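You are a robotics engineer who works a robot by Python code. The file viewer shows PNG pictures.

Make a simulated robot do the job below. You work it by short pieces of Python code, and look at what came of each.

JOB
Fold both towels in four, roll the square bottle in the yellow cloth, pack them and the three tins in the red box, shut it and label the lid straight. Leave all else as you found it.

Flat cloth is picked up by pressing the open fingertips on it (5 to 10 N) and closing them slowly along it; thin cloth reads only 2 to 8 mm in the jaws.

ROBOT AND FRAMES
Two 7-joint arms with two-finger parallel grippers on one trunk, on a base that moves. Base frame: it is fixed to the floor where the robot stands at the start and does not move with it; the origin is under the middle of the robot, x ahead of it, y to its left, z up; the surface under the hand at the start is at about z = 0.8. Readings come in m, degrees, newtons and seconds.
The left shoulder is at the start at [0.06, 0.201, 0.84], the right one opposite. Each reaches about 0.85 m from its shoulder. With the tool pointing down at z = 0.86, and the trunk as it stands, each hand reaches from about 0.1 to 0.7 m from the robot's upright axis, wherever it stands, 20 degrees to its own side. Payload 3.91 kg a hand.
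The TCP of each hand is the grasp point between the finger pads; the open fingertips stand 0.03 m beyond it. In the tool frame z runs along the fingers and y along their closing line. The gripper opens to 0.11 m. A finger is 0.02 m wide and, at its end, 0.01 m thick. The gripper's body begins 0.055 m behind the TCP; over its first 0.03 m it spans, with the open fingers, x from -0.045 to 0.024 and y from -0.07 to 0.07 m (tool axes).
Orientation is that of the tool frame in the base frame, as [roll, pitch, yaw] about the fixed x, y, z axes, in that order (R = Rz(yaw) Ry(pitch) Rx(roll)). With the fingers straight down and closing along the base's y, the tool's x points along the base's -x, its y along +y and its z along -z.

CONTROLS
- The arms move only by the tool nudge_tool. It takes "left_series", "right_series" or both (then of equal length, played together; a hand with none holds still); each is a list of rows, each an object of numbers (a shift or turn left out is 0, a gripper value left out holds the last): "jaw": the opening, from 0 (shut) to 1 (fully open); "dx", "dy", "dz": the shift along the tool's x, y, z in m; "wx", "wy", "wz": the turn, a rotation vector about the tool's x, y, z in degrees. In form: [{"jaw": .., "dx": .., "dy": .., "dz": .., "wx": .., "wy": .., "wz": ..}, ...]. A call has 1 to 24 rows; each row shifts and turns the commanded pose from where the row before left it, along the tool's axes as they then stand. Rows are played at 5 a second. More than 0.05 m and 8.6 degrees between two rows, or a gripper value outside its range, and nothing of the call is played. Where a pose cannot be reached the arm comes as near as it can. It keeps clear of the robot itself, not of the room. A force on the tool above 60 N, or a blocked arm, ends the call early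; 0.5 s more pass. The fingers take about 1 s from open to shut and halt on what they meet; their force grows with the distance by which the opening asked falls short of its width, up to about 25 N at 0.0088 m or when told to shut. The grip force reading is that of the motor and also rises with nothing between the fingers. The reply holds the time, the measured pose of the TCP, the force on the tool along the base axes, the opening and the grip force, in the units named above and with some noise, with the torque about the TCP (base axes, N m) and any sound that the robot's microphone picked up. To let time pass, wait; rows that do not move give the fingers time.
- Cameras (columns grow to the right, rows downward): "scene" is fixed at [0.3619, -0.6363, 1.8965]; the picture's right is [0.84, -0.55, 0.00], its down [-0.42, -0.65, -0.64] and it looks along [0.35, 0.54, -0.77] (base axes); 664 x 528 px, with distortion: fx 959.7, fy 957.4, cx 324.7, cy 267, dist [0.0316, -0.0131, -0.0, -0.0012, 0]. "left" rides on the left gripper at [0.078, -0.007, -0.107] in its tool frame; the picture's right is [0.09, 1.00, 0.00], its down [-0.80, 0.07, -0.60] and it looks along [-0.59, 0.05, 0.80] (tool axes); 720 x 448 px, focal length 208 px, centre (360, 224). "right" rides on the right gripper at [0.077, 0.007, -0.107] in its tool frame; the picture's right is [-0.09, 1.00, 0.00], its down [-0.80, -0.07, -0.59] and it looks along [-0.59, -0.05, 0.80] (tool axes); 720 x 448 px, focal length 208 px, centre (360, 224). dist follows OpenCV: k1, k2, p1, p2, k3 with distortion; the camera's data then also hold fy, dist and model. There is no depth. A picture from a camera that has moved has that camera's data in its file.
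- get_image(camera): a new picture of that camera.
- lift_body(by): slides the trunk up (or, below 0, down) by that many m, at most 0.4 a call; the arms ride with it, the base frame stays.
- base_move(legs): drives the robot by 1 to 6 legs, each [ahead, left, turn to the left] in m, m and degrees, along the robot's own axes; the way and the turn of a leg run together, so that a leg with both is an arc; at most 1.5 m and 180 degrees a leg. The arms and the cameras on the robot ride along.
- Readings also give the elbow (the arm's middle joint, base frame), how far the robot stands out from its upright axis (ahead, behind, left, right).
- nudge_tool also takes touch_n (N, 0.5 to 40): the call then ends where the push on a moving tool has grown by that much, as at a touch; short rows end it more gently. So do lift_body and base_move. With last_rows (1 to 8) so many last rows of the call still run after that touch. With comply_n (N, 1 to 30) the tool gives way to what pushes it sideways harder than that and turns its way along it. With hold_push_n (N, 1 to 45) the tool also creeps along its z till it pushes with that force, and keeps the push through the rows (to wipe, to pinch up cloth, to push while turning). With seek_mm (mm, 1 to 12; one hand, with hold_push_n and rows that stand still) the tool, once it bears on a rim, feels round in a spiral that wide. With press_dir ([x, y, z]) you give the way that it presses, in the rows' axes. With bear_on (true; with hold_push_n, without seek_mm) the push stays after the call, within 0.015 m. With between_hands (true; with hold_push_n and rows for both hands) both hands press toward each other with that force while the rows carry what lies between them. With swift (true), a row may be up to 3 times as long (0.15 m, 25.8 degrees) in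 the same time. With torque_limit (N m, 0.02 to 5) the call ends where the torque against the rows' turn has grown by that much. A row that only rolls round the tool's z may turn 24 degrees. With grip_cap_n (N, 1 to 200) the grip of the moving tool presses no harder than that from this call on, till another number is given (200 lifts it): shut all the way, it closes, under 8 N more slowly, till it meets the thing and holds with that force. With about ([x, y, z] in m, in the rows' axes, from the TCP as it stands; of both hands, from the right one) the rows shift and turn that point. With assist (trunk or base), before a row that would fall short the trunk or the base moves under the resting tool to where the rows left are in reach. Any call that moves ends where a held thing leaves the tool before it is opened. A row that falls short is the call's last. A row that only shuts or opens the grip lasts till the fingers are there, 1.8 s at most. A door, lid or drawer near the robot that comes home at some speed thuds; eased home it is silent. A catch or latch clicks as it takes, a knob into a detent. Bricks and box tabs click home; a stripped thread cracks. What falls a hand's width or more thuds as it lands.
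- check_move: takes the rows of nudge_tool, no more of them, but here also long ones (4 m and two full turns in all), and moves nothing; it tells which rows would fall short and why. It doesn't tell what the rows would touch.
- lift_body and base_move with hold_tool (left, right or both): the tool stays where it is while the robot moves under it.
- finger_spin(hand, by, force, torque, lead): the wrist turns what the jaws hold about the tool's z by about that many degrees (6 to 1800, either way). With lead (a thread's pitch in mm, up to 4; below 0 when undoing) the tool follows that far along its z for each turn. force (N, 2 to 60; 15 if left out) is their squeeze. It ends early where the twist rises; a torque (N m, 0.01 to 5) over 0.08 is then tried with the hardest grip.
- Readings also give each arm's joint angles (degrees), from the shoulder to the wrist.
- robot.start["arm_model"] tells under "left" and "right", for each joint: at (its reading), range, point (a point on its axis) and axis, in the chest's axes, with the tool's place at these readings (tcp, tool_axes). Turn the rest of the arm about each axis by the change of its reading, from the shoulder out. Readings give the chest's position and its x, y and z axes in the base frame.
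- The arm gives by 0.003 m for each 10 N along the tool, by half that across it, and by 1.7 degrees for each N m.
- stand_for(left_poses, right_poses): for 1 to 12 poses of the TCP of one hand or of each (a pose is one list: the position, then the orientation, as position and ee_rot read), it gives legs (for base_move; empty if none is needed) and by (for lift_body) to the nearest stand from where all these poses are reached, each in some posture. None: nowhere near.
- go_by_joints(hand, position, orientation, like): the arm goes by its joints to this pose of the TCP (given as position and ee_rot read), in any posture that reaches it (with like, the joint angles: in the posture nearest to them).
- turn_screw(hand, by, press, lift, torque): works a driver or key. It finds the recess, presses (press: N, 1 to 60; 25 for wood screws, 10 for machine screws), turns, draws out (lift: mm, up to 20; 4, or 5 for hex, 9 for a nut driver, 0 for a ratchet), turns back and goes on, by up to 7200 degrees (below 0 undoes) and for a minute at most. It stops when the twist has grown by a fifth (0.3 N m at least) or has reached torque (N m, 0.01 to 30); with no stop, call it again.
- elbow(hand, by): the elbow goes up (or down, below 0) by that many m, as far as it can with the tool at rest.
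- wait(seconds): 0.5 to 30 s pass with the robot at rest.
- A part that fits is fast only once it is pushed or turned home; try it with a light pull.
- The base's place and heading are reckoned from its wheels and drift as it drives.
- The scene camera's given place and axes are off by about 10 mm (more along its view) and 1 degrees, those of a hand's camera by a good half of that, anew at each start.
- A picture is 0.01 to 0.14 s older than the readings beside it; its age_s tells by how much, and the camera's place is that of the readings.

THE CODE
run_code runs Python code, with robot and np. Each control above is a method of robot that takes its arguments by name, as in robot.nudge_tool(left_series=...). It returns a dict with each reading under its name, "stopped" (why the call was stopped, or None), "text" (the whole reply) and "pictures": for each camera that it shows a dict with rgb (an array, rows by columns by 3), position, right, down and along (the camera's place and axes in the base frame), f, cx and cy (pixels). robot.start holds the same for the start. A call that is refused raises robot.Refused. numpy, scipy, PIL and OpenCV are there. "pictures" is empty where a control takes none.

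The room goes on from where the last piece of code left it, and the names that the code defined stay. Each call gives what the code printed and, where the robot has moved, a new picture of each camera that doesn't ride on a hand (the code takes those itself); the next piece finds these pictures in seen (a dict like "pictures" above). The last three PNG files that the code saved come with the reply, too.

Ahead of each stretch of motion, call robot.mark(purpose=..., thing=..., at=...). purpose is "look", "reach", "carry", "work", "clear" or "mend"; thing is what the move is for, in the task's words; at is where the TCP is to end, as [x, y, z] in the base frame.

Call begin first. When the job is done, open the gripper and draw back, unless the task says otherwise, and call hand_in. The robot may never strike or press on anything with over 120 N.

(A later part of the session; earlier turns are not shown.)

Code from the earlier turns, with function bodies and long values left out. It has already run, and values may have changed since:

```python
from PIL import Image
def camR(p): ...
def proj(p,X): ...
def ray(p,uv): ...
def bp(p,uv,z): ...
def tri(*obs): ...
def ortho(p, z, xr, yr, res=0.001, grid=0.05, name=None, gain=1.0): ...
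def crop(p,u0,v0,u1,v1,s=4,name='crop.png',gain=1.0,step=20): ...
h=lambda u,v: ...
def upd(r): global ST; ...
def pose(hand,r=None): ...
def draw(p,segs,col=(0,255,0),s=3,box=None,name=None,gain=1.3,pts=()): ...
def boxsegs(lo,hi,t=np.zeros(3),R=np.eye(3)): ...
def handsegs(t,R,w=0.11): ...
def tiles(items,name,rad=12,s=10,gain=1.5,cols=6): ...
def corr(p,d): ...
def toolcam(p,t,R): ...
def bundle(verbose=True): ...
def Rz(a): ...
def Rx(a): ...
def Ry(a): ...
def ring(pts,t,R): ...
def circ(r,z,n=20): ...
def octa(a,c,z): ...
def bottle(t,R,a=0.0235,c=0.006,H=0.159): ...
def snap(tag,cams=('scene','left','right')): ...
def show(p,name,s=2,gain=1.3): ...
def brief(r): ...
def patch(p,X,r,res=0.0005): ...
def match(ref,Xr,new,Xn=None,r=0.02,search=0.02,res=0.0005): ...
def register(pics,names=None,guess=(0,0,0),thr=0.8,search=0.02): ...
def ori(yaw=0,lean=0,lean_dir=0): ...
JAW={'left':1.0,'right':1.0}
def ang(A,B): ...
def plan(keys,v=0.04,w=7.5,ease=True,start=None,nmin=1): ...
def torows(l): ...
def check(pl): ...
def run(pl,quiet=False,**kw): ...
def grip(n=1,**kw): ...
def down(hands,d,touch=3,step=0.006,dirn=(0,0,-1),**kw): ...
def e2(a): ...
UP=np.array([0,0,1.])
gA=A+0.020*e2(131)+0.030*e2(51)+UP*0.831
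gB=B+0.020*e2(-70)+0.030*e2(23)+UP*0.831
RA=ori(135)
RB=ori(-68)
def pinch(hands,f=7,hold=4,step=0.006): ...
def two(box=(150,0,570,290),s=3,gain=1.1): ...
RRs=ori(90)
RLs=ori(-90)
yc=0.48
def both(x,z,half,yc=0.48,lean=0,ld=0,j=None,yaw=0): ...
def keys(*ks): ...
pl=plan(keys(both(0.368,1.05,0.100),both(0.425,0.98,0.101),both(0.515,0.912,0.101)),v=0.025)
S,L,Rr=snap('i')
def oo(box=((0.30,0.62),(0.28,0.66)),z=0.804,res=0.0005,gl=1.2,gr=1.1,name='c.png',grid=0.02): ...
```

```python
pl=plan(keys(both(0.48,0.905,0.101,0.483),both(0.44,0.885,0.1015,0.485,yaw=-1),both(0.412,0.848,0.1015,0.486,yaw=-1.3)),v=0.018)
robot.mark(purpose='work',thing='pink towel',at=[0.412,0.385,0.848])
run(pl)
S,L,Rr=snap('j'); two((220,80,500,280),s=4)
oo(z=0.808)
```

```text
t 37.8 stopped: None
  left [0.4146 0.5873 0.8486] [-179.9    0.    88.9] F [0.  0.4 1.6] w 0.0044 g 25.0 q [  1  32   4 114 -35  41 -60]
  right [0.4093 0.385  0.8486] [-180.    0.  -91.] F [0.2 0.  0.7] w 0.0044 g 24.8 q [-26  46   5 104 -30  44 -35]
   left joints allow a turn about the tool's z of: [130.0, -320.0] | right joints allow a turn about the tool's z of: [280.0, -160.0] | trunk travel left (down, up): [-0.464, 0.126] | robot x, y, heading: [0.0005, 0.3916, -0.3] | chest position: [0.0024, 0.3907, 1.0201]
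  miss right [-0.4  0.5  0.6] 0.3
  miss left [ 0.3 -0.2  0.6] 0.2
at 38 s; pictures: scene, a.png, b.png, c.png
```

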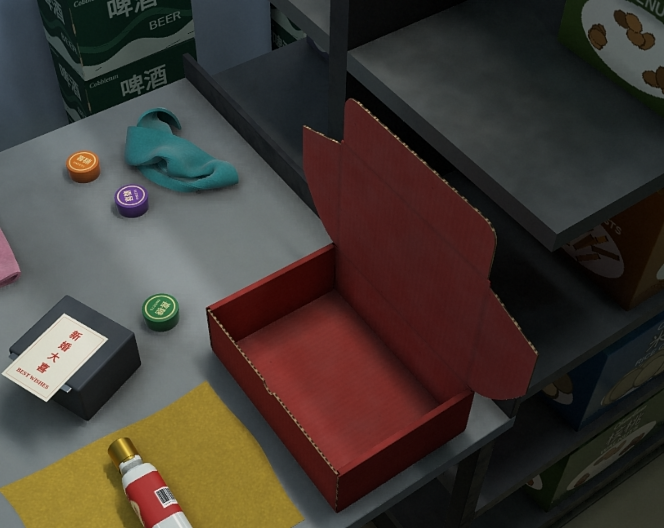

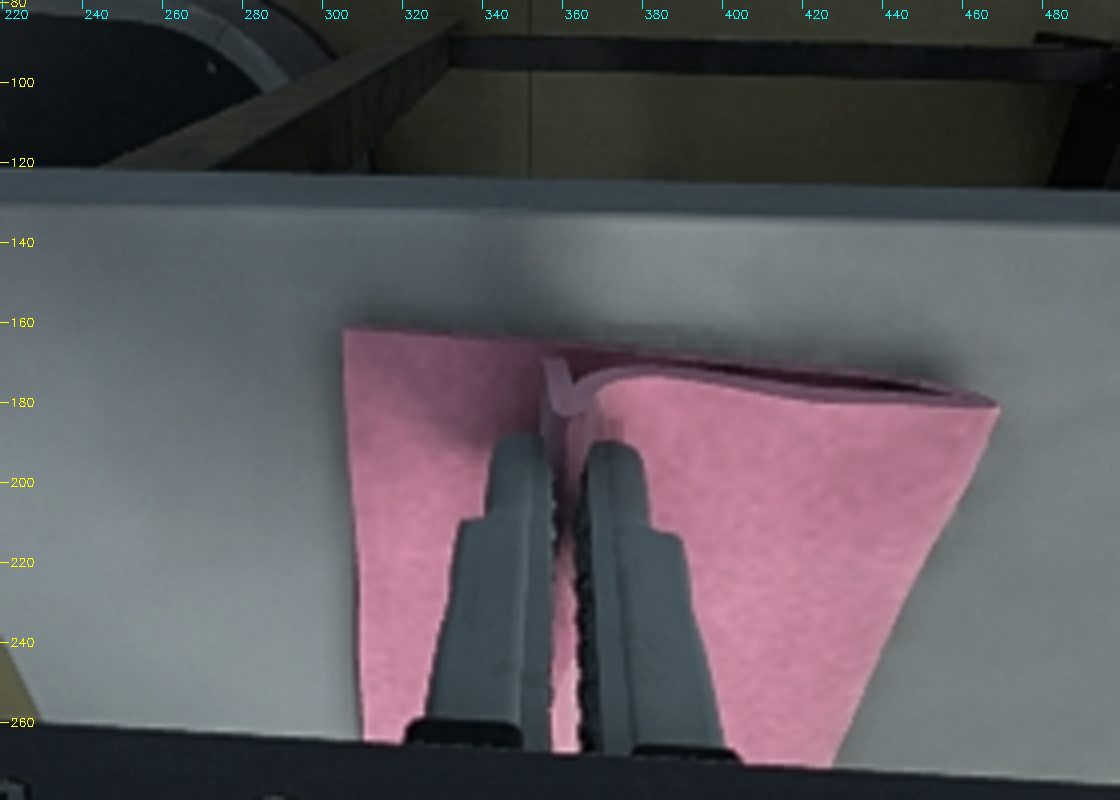

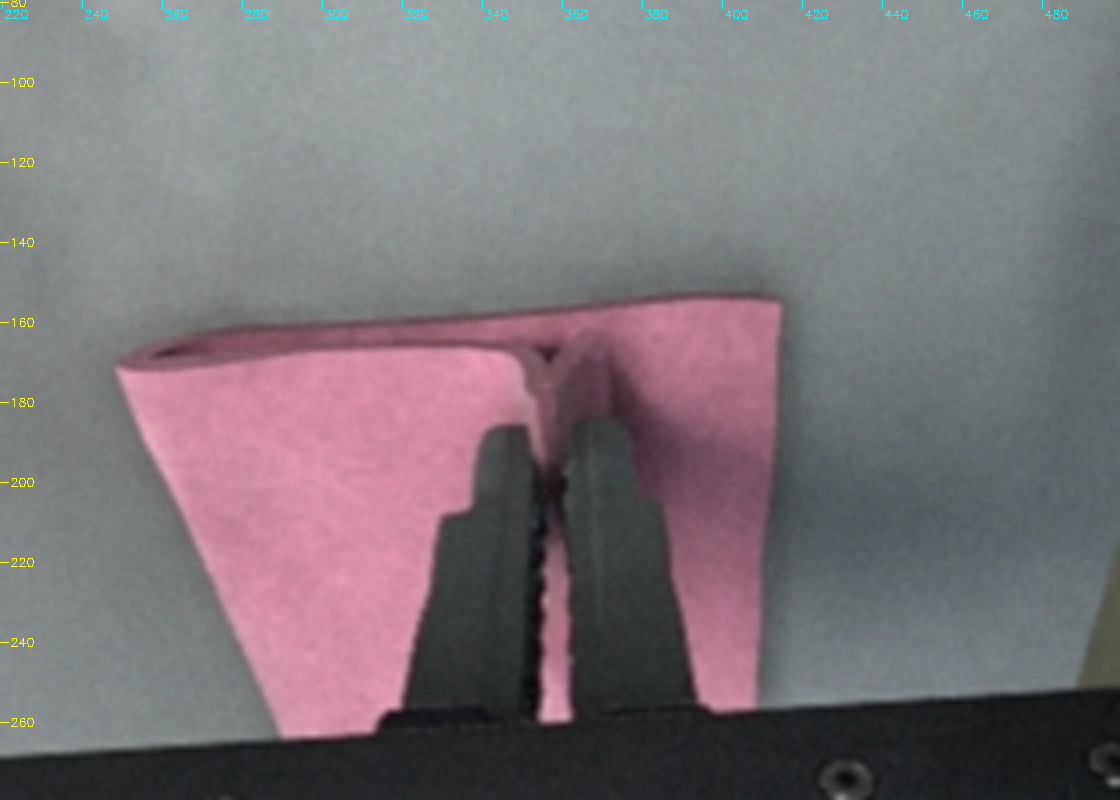

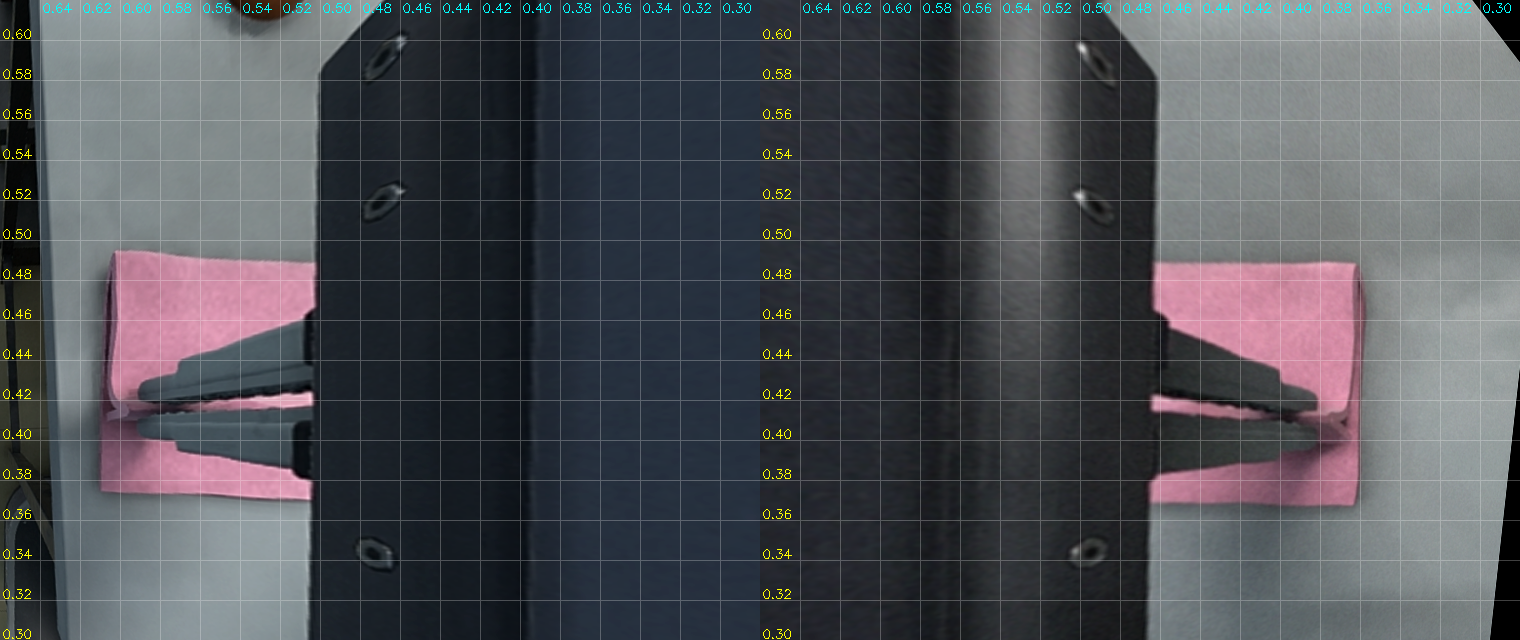

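```python
pl=plan(keys(both(0.416,0.843,0.1015,0.486,yaw=-1.3),both(0.420,0.8375,0.1015,0.486,yaw=-1.3)),v=0.004)
robot.mark(purpose='work',thing='pink towel',at=[0.418,0.385,0.8375])
run(pl)
S,L,Rr=snap('k'); two((280,130,440,240),s=7)
```

```text
t 39.2 stopped: None
  left [0.4208 0.5875 0.8379] [179.5  -0.1  88.5] F [-0.8 -0.3  2.6] w 0.0044 g 24.8 q [  1  34   3 114 -36  39 -60]
  right [0.4177 0.3838 0.8384] [179.9  -0.1 -91.5] F [-0.6  0.3  2.2] w 0.0044 g 24.8 q [-25  48   4 103 -31  44 -35]
   left joints allow a turn about the tool's z of: [130.0, -320.0] | right joints allow a turn about the tool's z of: [280.0, -160.0] | trunk travel left (down, up): [-0.464, 0.126] | robot x, y, heading: [0.0005, 0.3916, -0.3] | chest position: [0.0021, 0.3907, 1.0201]
  miss right [ 0.  -0.7  0.9] 0.2
  miss left [-1.5  0.   0.4] 0.5
at 39 s; pictures: scene, a.png, b.png
```

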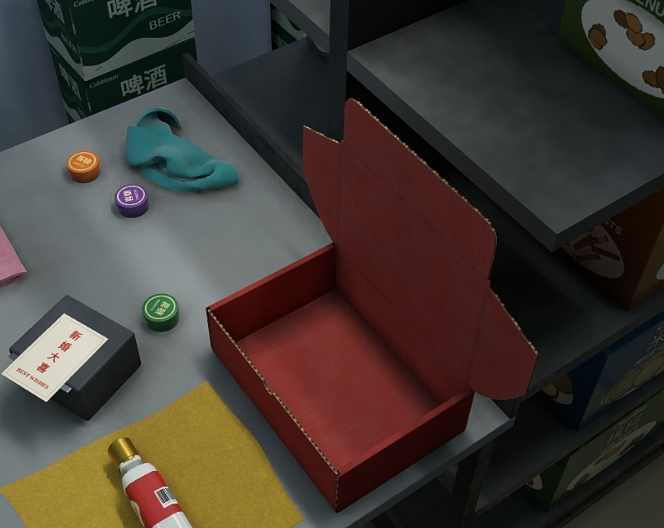

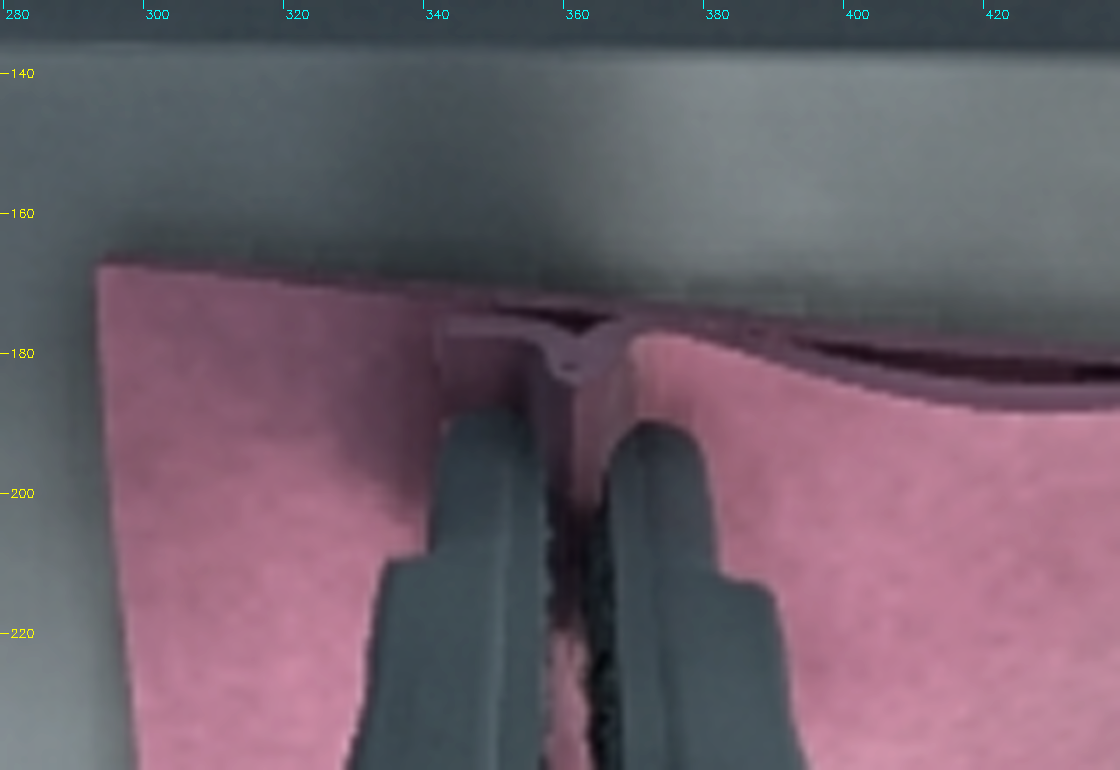

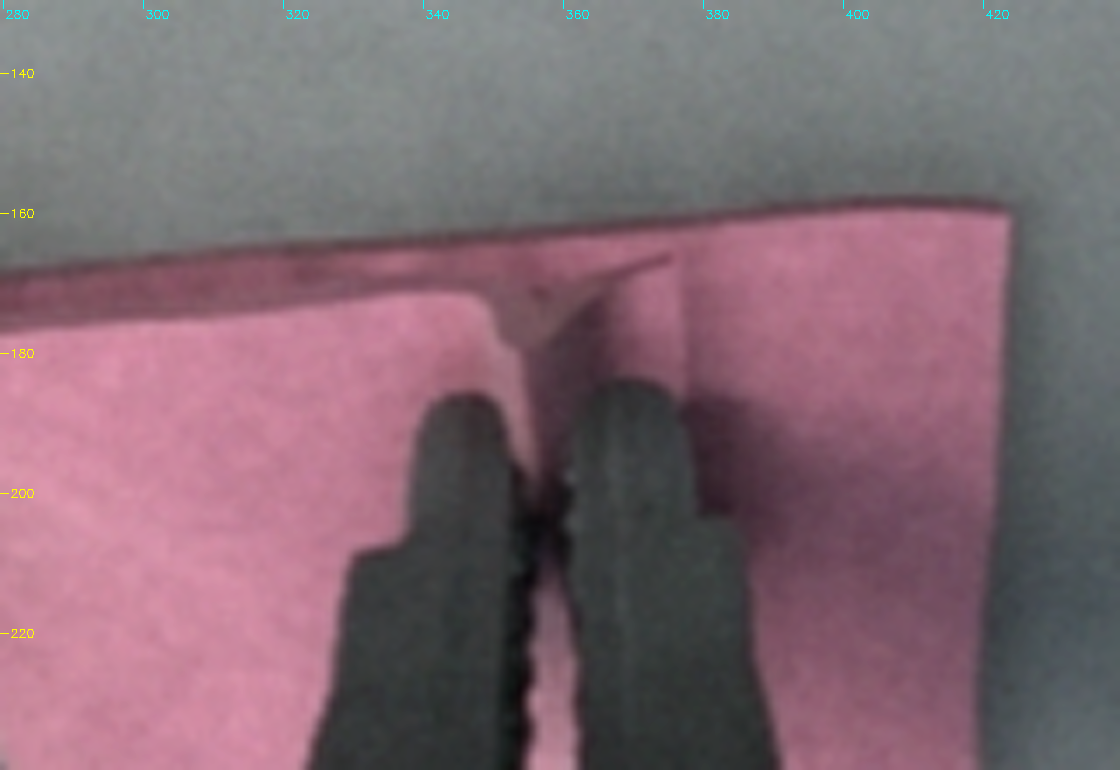

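```python
def unpinch(shift,w1=0.040,n=6,w0=0.0045):
    pl={}
    for hd,s in shift.items():
        p,R=pose(hd); l=[(p,R,0)]
        for i in range(1,n+2):
            l.append((p+np.array(s)*max(0,i-1)/n,R,(w0+(w1-w0)*min(n,i+0.3)/n)/0.11))
        pl[hd]=l
    return run(pl)
robot.mark(purpose='work',thing='pink towel',at=[0.40,0.384,0.8375])
unpinch({'left':(-0.018,0,0),'right':(-0.018,0,0)})
S,L,Rr=snap('l'); two((260,130,470,240),s=6)
```

```text
t 41.3 stopped: None
  left [0.4041 0.587  0.8374] [179.5  -0.1  88.7] F [0.5 0.  1.8] w 0.0401 g 0.4 q [  0  32   3 117 -37  37 -58]
  right [0.3999 0.3837 0.8383] [-179.9    0.2  -91.4] F [0.7 0.4 2.4] w 0.0396 g 0.1 q [-26  46   4 106 -31  42 -33]
   left joints allow a turn about the tool's z of: [130.0, -320.0] | right joints allow a turn about the tool's z of: [280.0, -160.0] | trunk travel left (down, up): [-0.464, 0.126] | robot x, y, heading: [0.0005, 0.3916, -0.3] | chest position: [0.0024, 0.3907, 1.02]
  miss left [ 1.3 -0.5 -0.5] 0.2
  miss right [ 0.2 -0.1 -0.1] 0.4
at 41 s; pictures: scene, a.png, b.png
```

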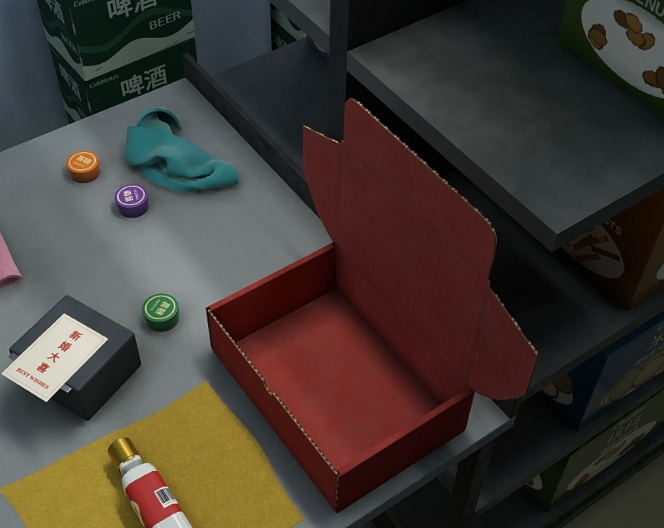

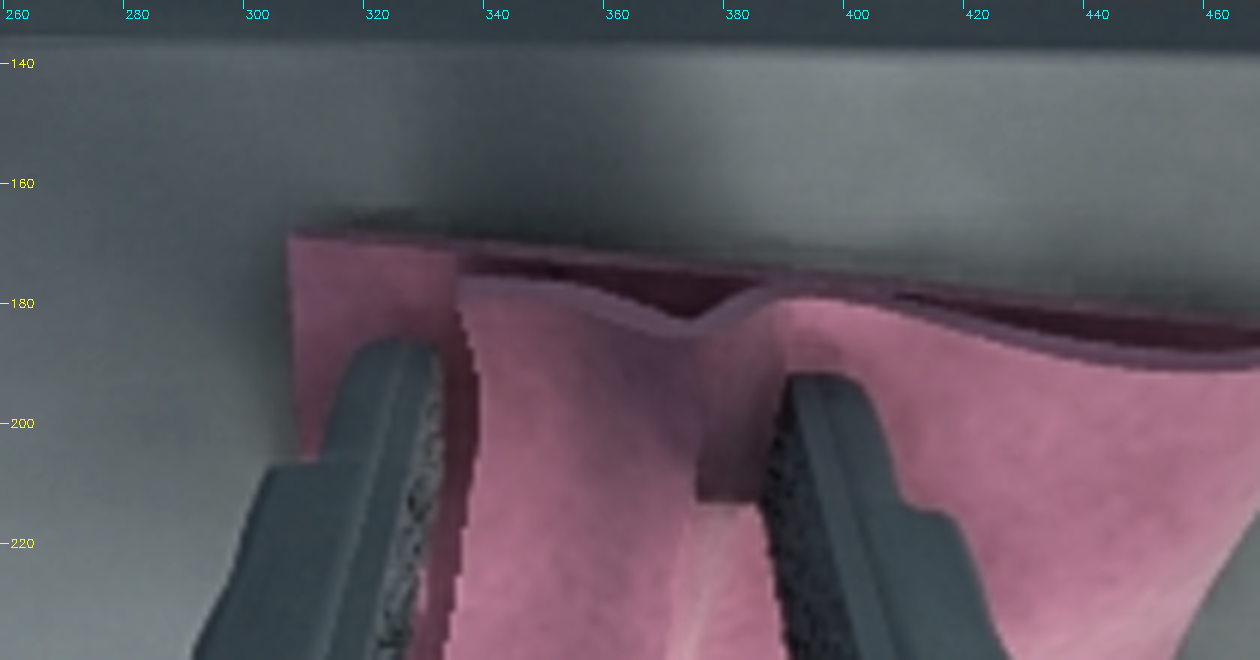

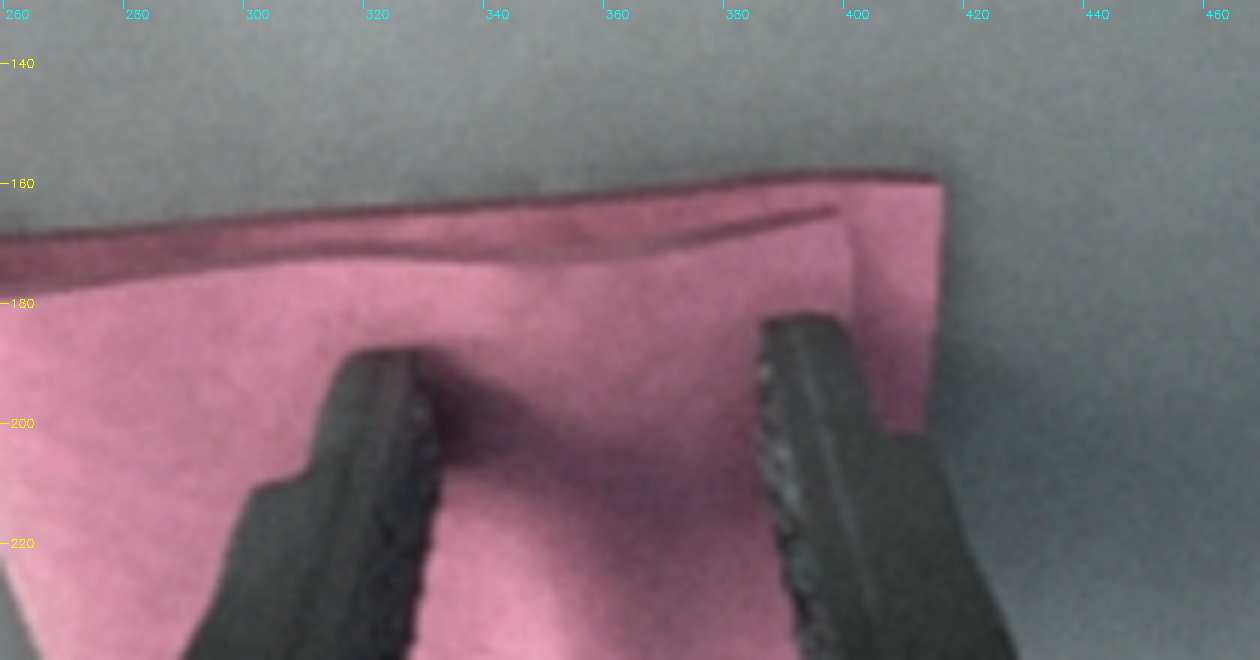

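```python
pL,RL=pose('left'); pR,RR=pose('right')
pl=plan({'left':[(pL+UP*0.03,RL,0.37),((0.42,0.52,0.90),ori(-35),0.37),((0.425,0.49,0.89),ori(0),0.37)],
         'right':[(pR+UP*0.03,RR,0.37),((0.41,0.32,0.93),ori(90),0.37),((0.42,0.29,0.96),ori(90,8,90),0.37)]},v=0.03)
check(pl)
robot.mark(purpose='reach',thing='pink towel',at=[0.425,0.486,0.837])
run(pl)
S,L,Rr=snap('m'); two((150,0,570,290)); oo(z=0.808)
```

```text
15 rows; check: every row is in reach
t 44.8 stopped: None
  left [0.4248 0.49   0.8894] [179.9  -0.4 179.8] F [-0.6  0.1 -0.4] w 0.0398 g 0.2 q [-27  34 -11 108 -18  46  31]
  right [0.4199 0.2901 0.9589] [179.9   7.6 -89.9] F [-0.1  0.   0.2] w 0.0398 g 0.0 q [-10  24  10 106 -19  56 -59]
   left joints allow a turn about the tool's z of: [230.0, -210.0] | right joints allow a turn about the tool's z of: [300.0, -150.0] | trunk travel left (down, up): [-0.464, 0.126] | robot x, y, heading: [0.0005, 0.3916, -0.3] | chest position: [0.0023, 0.3901, 1.02]
  miss left [-0.2  0.  -0.6] 0.5
  miss right [-0.1  0.1 -1.1] 0.4
at 45 s; pictures: scene, a.png, b.png, c.png
```

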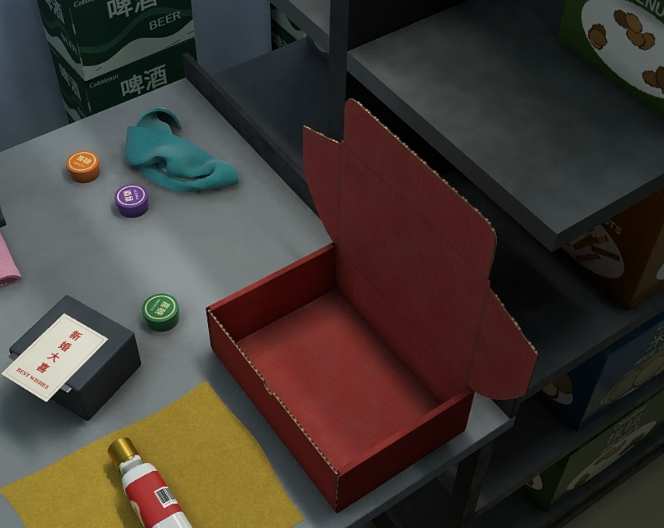

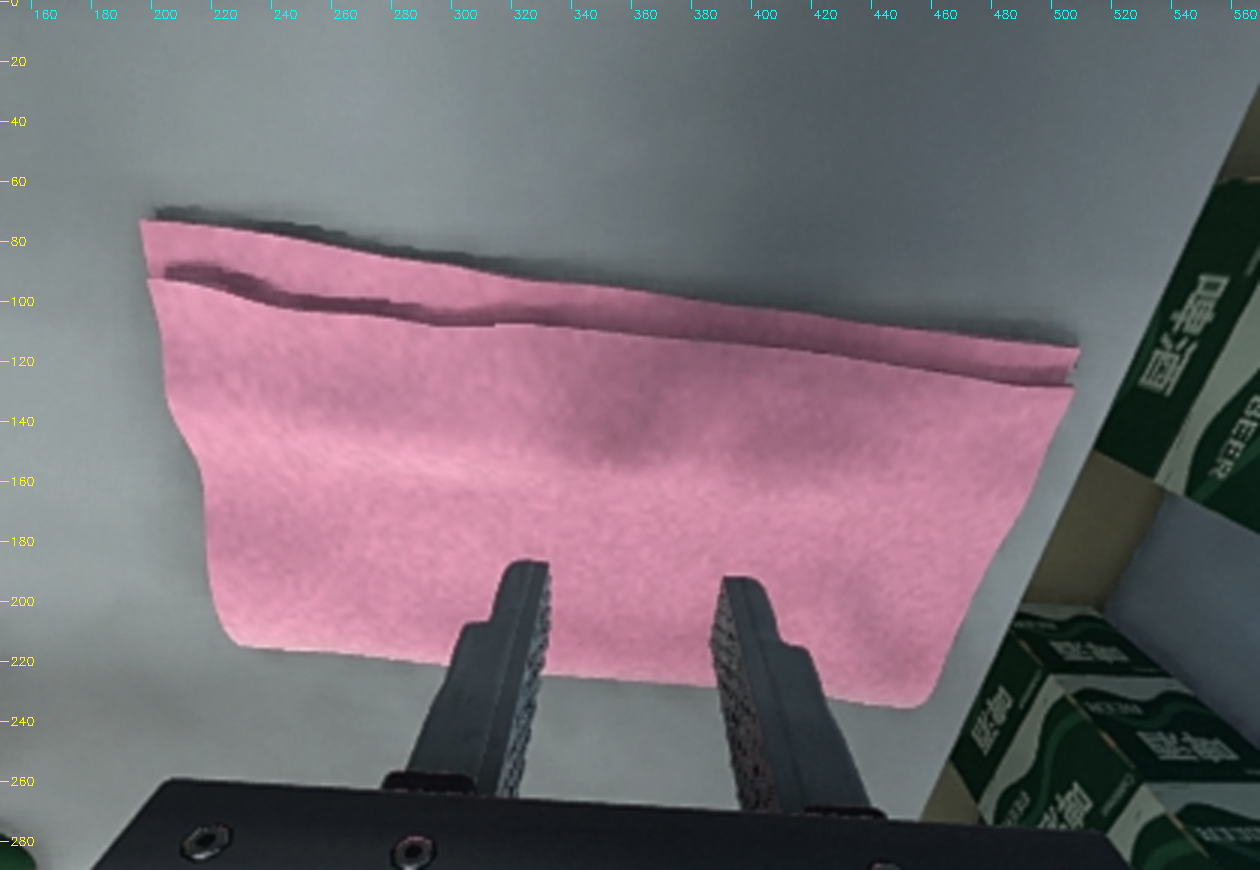

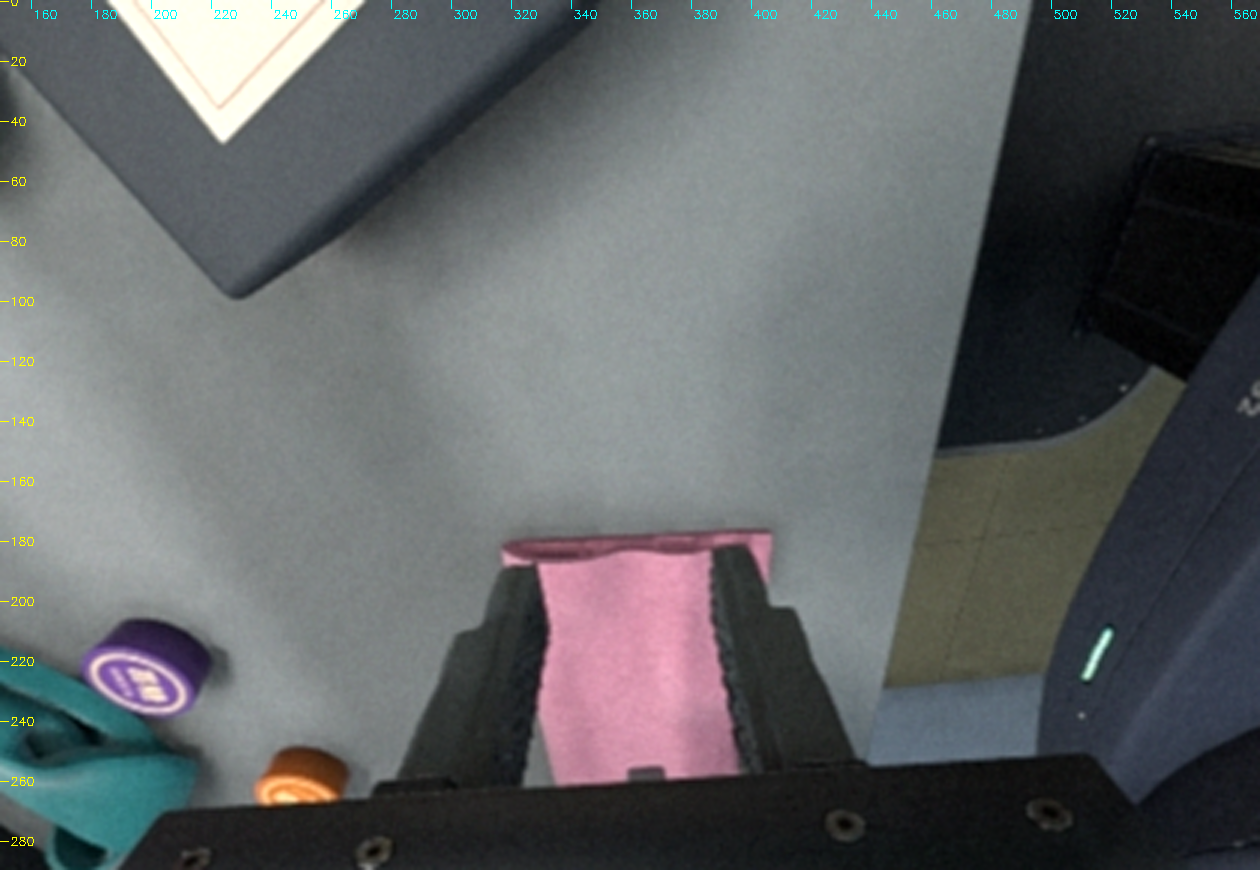

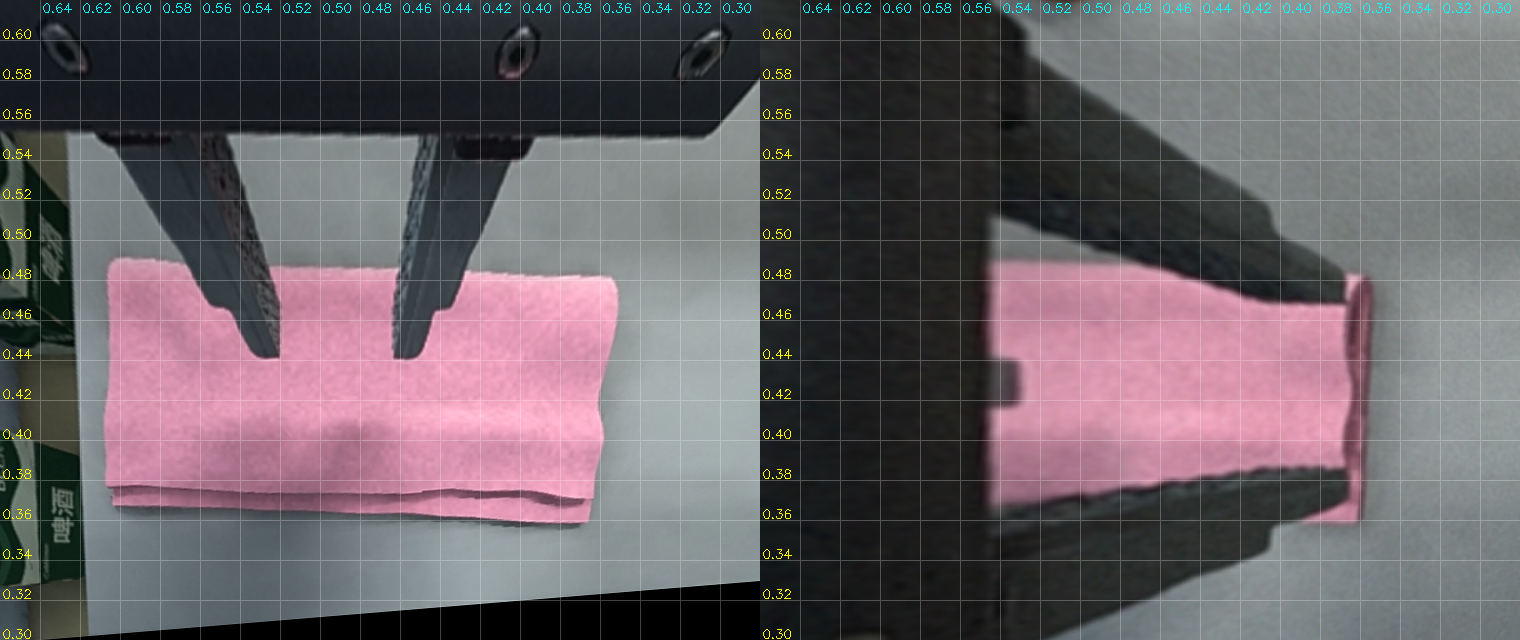

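```python
g=np.array([0.425,0.4835,0.8385]); Rg=ori(-2)
robot.mark(purpose='reach',thing='pink towel',at=g.tolist())
run(plan({'left':[(g+UP*0.02,Rg,0.42),(g,Rg,0.42)]},v=0.018))
pinch(['left'],f=8)
S,L,Rr=snap('n'); two((200,60,520,290),s=4)
```

```text
t 46.1 stopped: None
  left [0.4255 0.4827 0.8388] [-179.9   -0.1  178.1] F [-0.4  0.1  1.7] w 0.0449 g 0.0 q [-26  42 -11 109 -19  38  31]
  right [0.4198 0.29   0.9588] [179.9   7.6 -89.9] F [-0.2 -0.2  0. ] w 0.0398 g 0.0 q [-10  24  10 106 -19  56 -59]
   left joints allow a turn about the tool's z of: [240.0, -210.0] | trunk travel left (down, up): [-0.464, 0.126] | robot x, y, heading: [0.0005, 0.3916, -0.3] | chest position: [0.0022, 0.39, 1.0201]
  miss left [ 0.5 -0.8  0.3] 0.2
t 49.3 stopped: None
  left [0.4255 0.4826 0.8375] [-179.9    0.3  178.3] F [-1.   0.1  7.3] w 0.0097 g 24.6 q [-26  42 -12 109 -19  37  31]
  right [0.4198 0.2899 0.9587] [179.9   7.6 -89.9] F [0.1 0.  0. ] w 0.0398 g 0.0 q [-10  24  10 106 -19  56 -59]
   left joints allow a turn about the tool's z of: [240.0, -210.0] | trunk travel left (down, up): [-0.464, 0.126] | robot x, y, heading: [0.0005, 0.3916, -0.3] | chest position: [0.0019, 0.3899, 1.0201]
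at 49 s; pictures: scene, a.png, b.png
```

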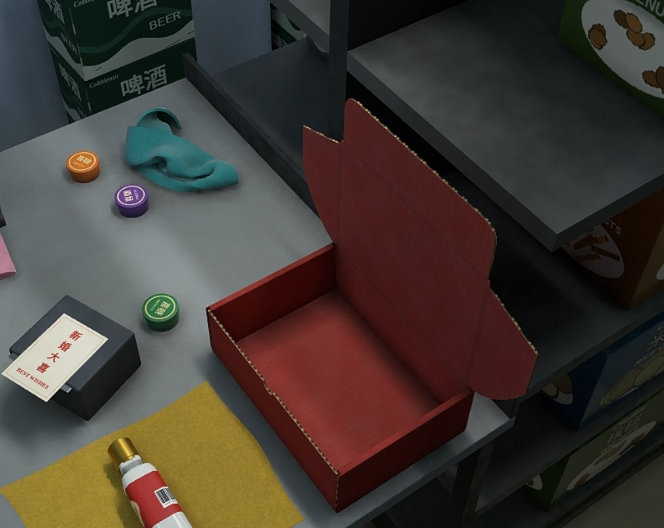

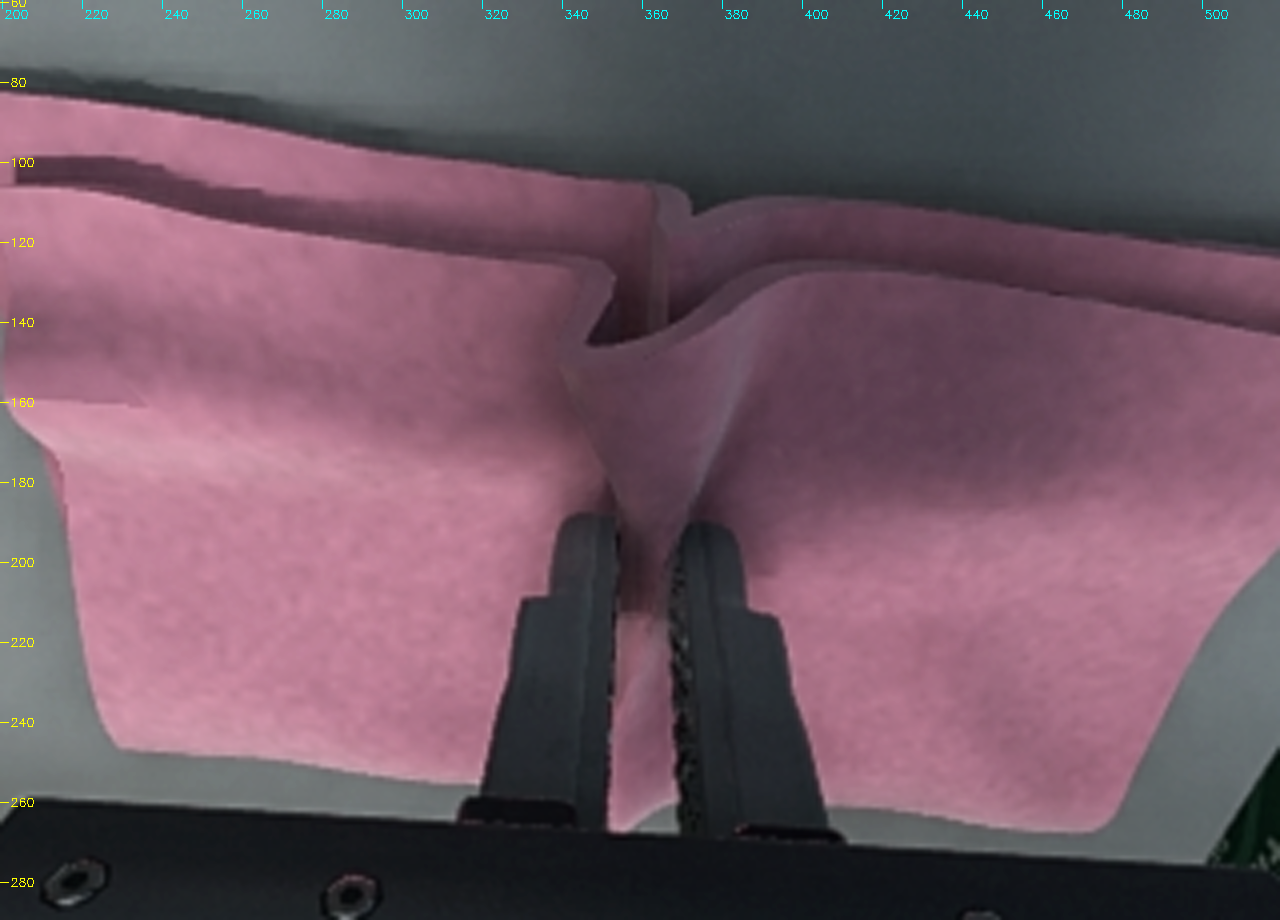

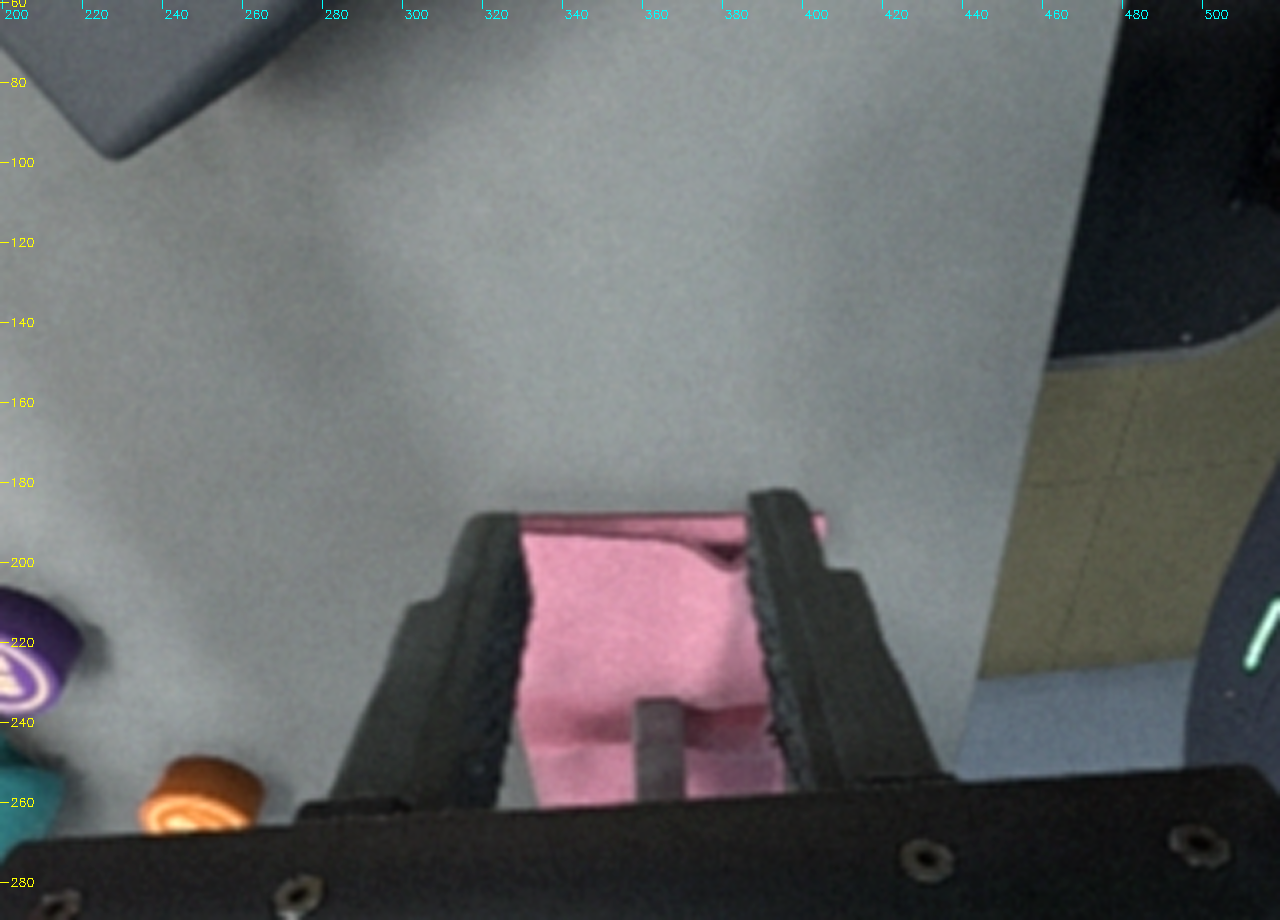

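```python
pl=plan({'left':[((0.427,0.4826,0.90),ori(-2)),((0.47,0.47,0.96),ori(-2)),((0.56,0.39,0.975),ori(0))],
         'right':[((0.415,0.285,0.963),),((0.395,0.26,0.97),ori(75,8,75)),((0.36,0.23,0.98),ori(50,15,50))]},v=0.025)
check(pl)
robot.mark(purpose='work',thing='pink towel',at=[0.56,0.39,0.975])
run(pl)
S,L,Rr=snap('o'); two((200,60,520,290),s=4); crop(S,0,80,200,330,s=4,name='c.png',gain=1.4);
```

```text
12 rows; check: every row is in reach
t 52.9 stopped: None
  left [0.5596 0.3905 0.9715] [180.   -0.1 179.6] F [ 0.   0.2 -0.2] w 0.0089 g 22.3 q [-30  52  -7  62 -13  75  29]
  right [0.3598 0.2308 0.9794] [ 179.8   15.2 -130.1] F [0.1 0.1 0.4] w 0.0398 g 0.0 q [ -8   4   4 124 -14  46 -30]
   left joints allow a turn about the tool's z of: [220.0, -170.0] | right joints allow a turn about the tool's z of: [200.0, -140.0] | trunk travel left (down, up): [-0.464, 0.126] | robot x, y, heading: [0.0005, 0.3916, -0.3] | chest position: [0.0023, 0.3896, 1.02]
  miss left [-0.4  0.5 -3.5] 0.4
  miss right [-0.2  0.8 -0.6] 0.3
at 53 s; pictures: scene, a.png, b.png, c.png
```

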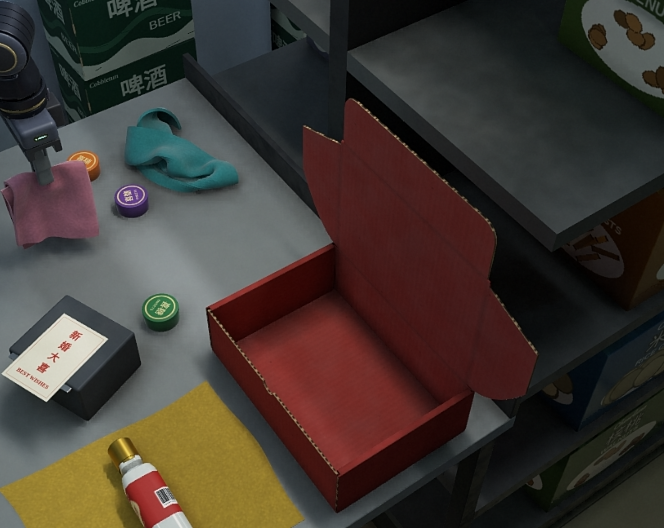

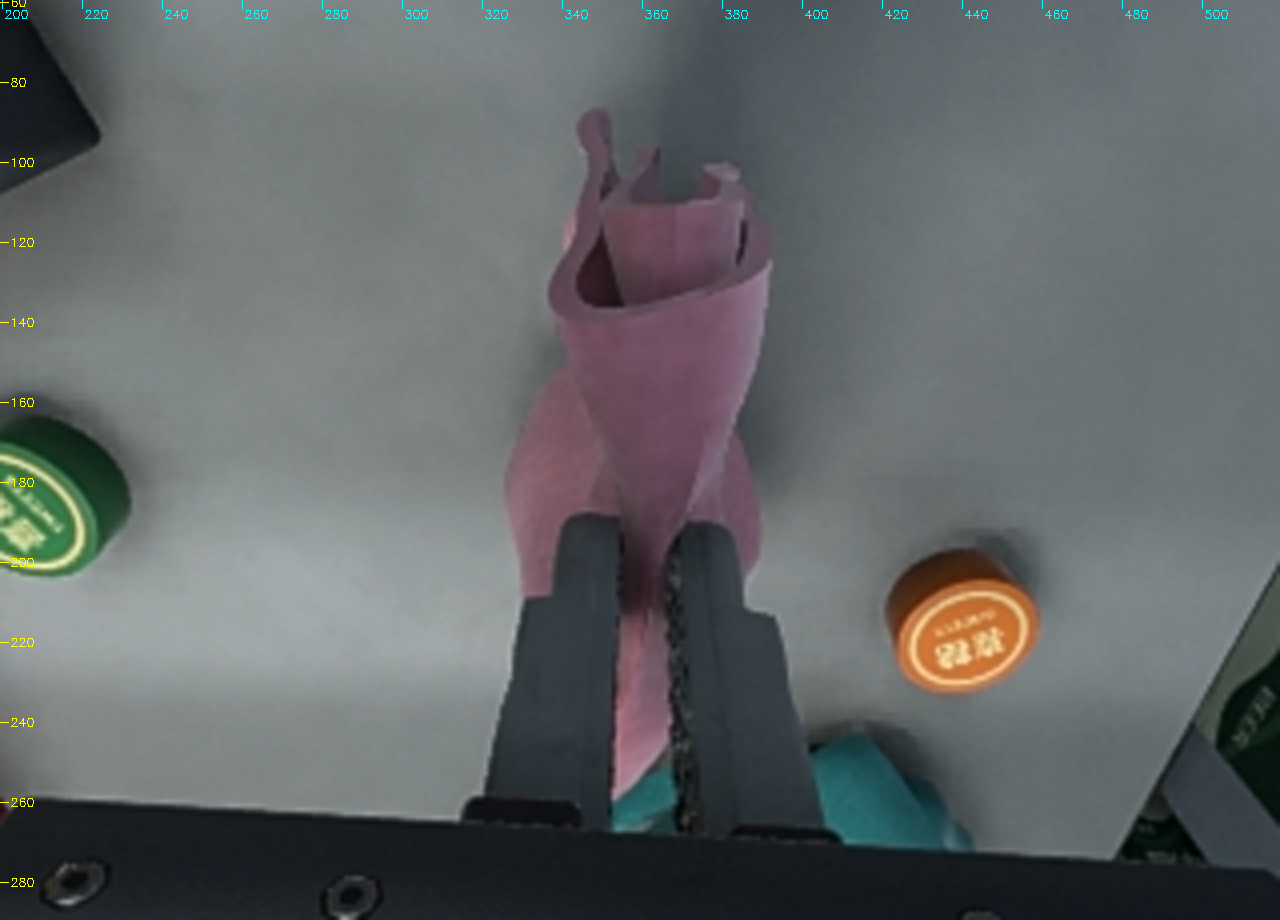

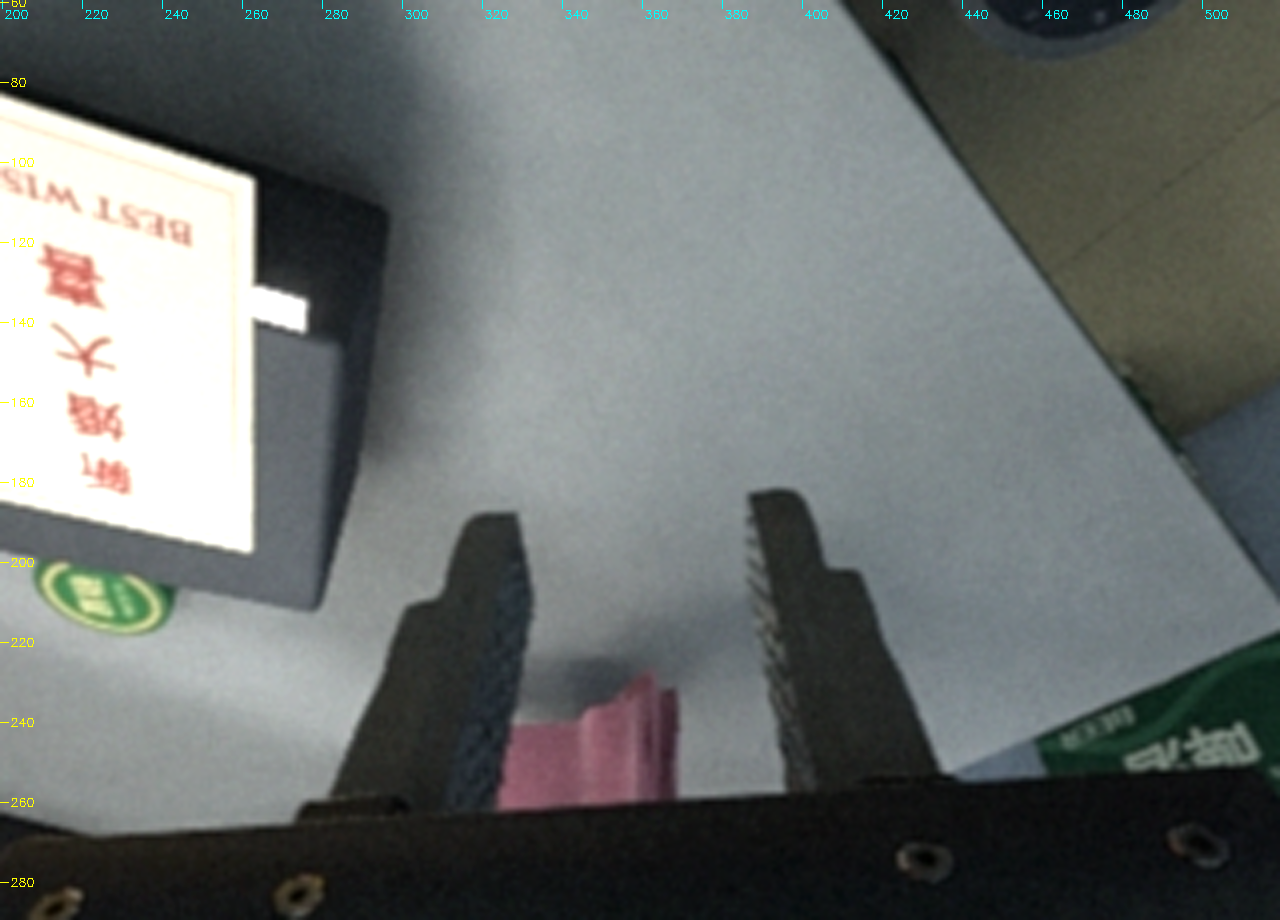

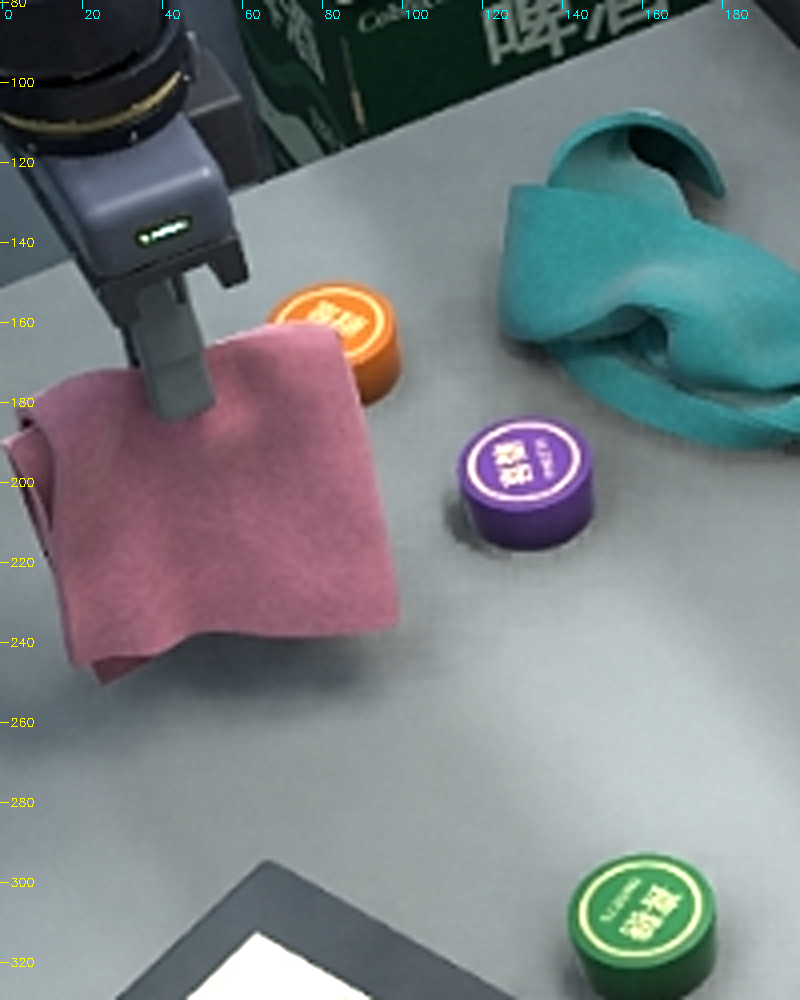

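```python
def tip(F,R,j=None): return (np.array(F,float)-0.03*R[:,2],R,j)
xk=0.585
pl=plan({'left':[tip((xk-0.003,0.28,0.935),ori(0,3,-90)),tip((xk,0.25,0.918),ori(0,8,-90)),tip((xk,0.28,0.885),ori(0,22,-90)),tip((xk,0.33,0.843),ori(0,42,-90)),tip((xk,0.372,0.818),ori(0,55,-90))]},v=0.02,w=6)
check(pl)
robot.mark(purpose='work',thing='pink towel',at=pl['left'][-1][0].tolist())
run(pl)
S,L,Rr=snap('p'); two((200,60,520,290),s=4); crop(S,0,130,200,330,s=5,name='c.png',gain=1.4);
```

```text
18 rows; check: every row is in reach
t 58.2 stopped: None
  left [0.5854 0.397  0.8355] [-124.9    0.2 -179.7] F [-0.9 -0.2 -1.2] w 0.0078 g 19.9 q [ 15  67  27  72  14  46 -13]
  right [0.3599 0.2313 0.9797] [ 179.8   15.2 -130.1] F [0.1 0.1 0.5] w 0.0398 g 0.0 q [ -8   4   4 124 -14  46 -30]
   left joints allow a turn about the tool's z of: [200.0, -210.0] | trunk travel left (down, up): [-0.464, 0.126] | robot x, y, heading: [0.0005, 0.3916, -0.3] | chest position: [0.0024, 0.3901, 1.02]
  miss left [0.4 0.4 0.3] 0.4
at 58 s; pictures: scene, a.png, b.png, c.png
```

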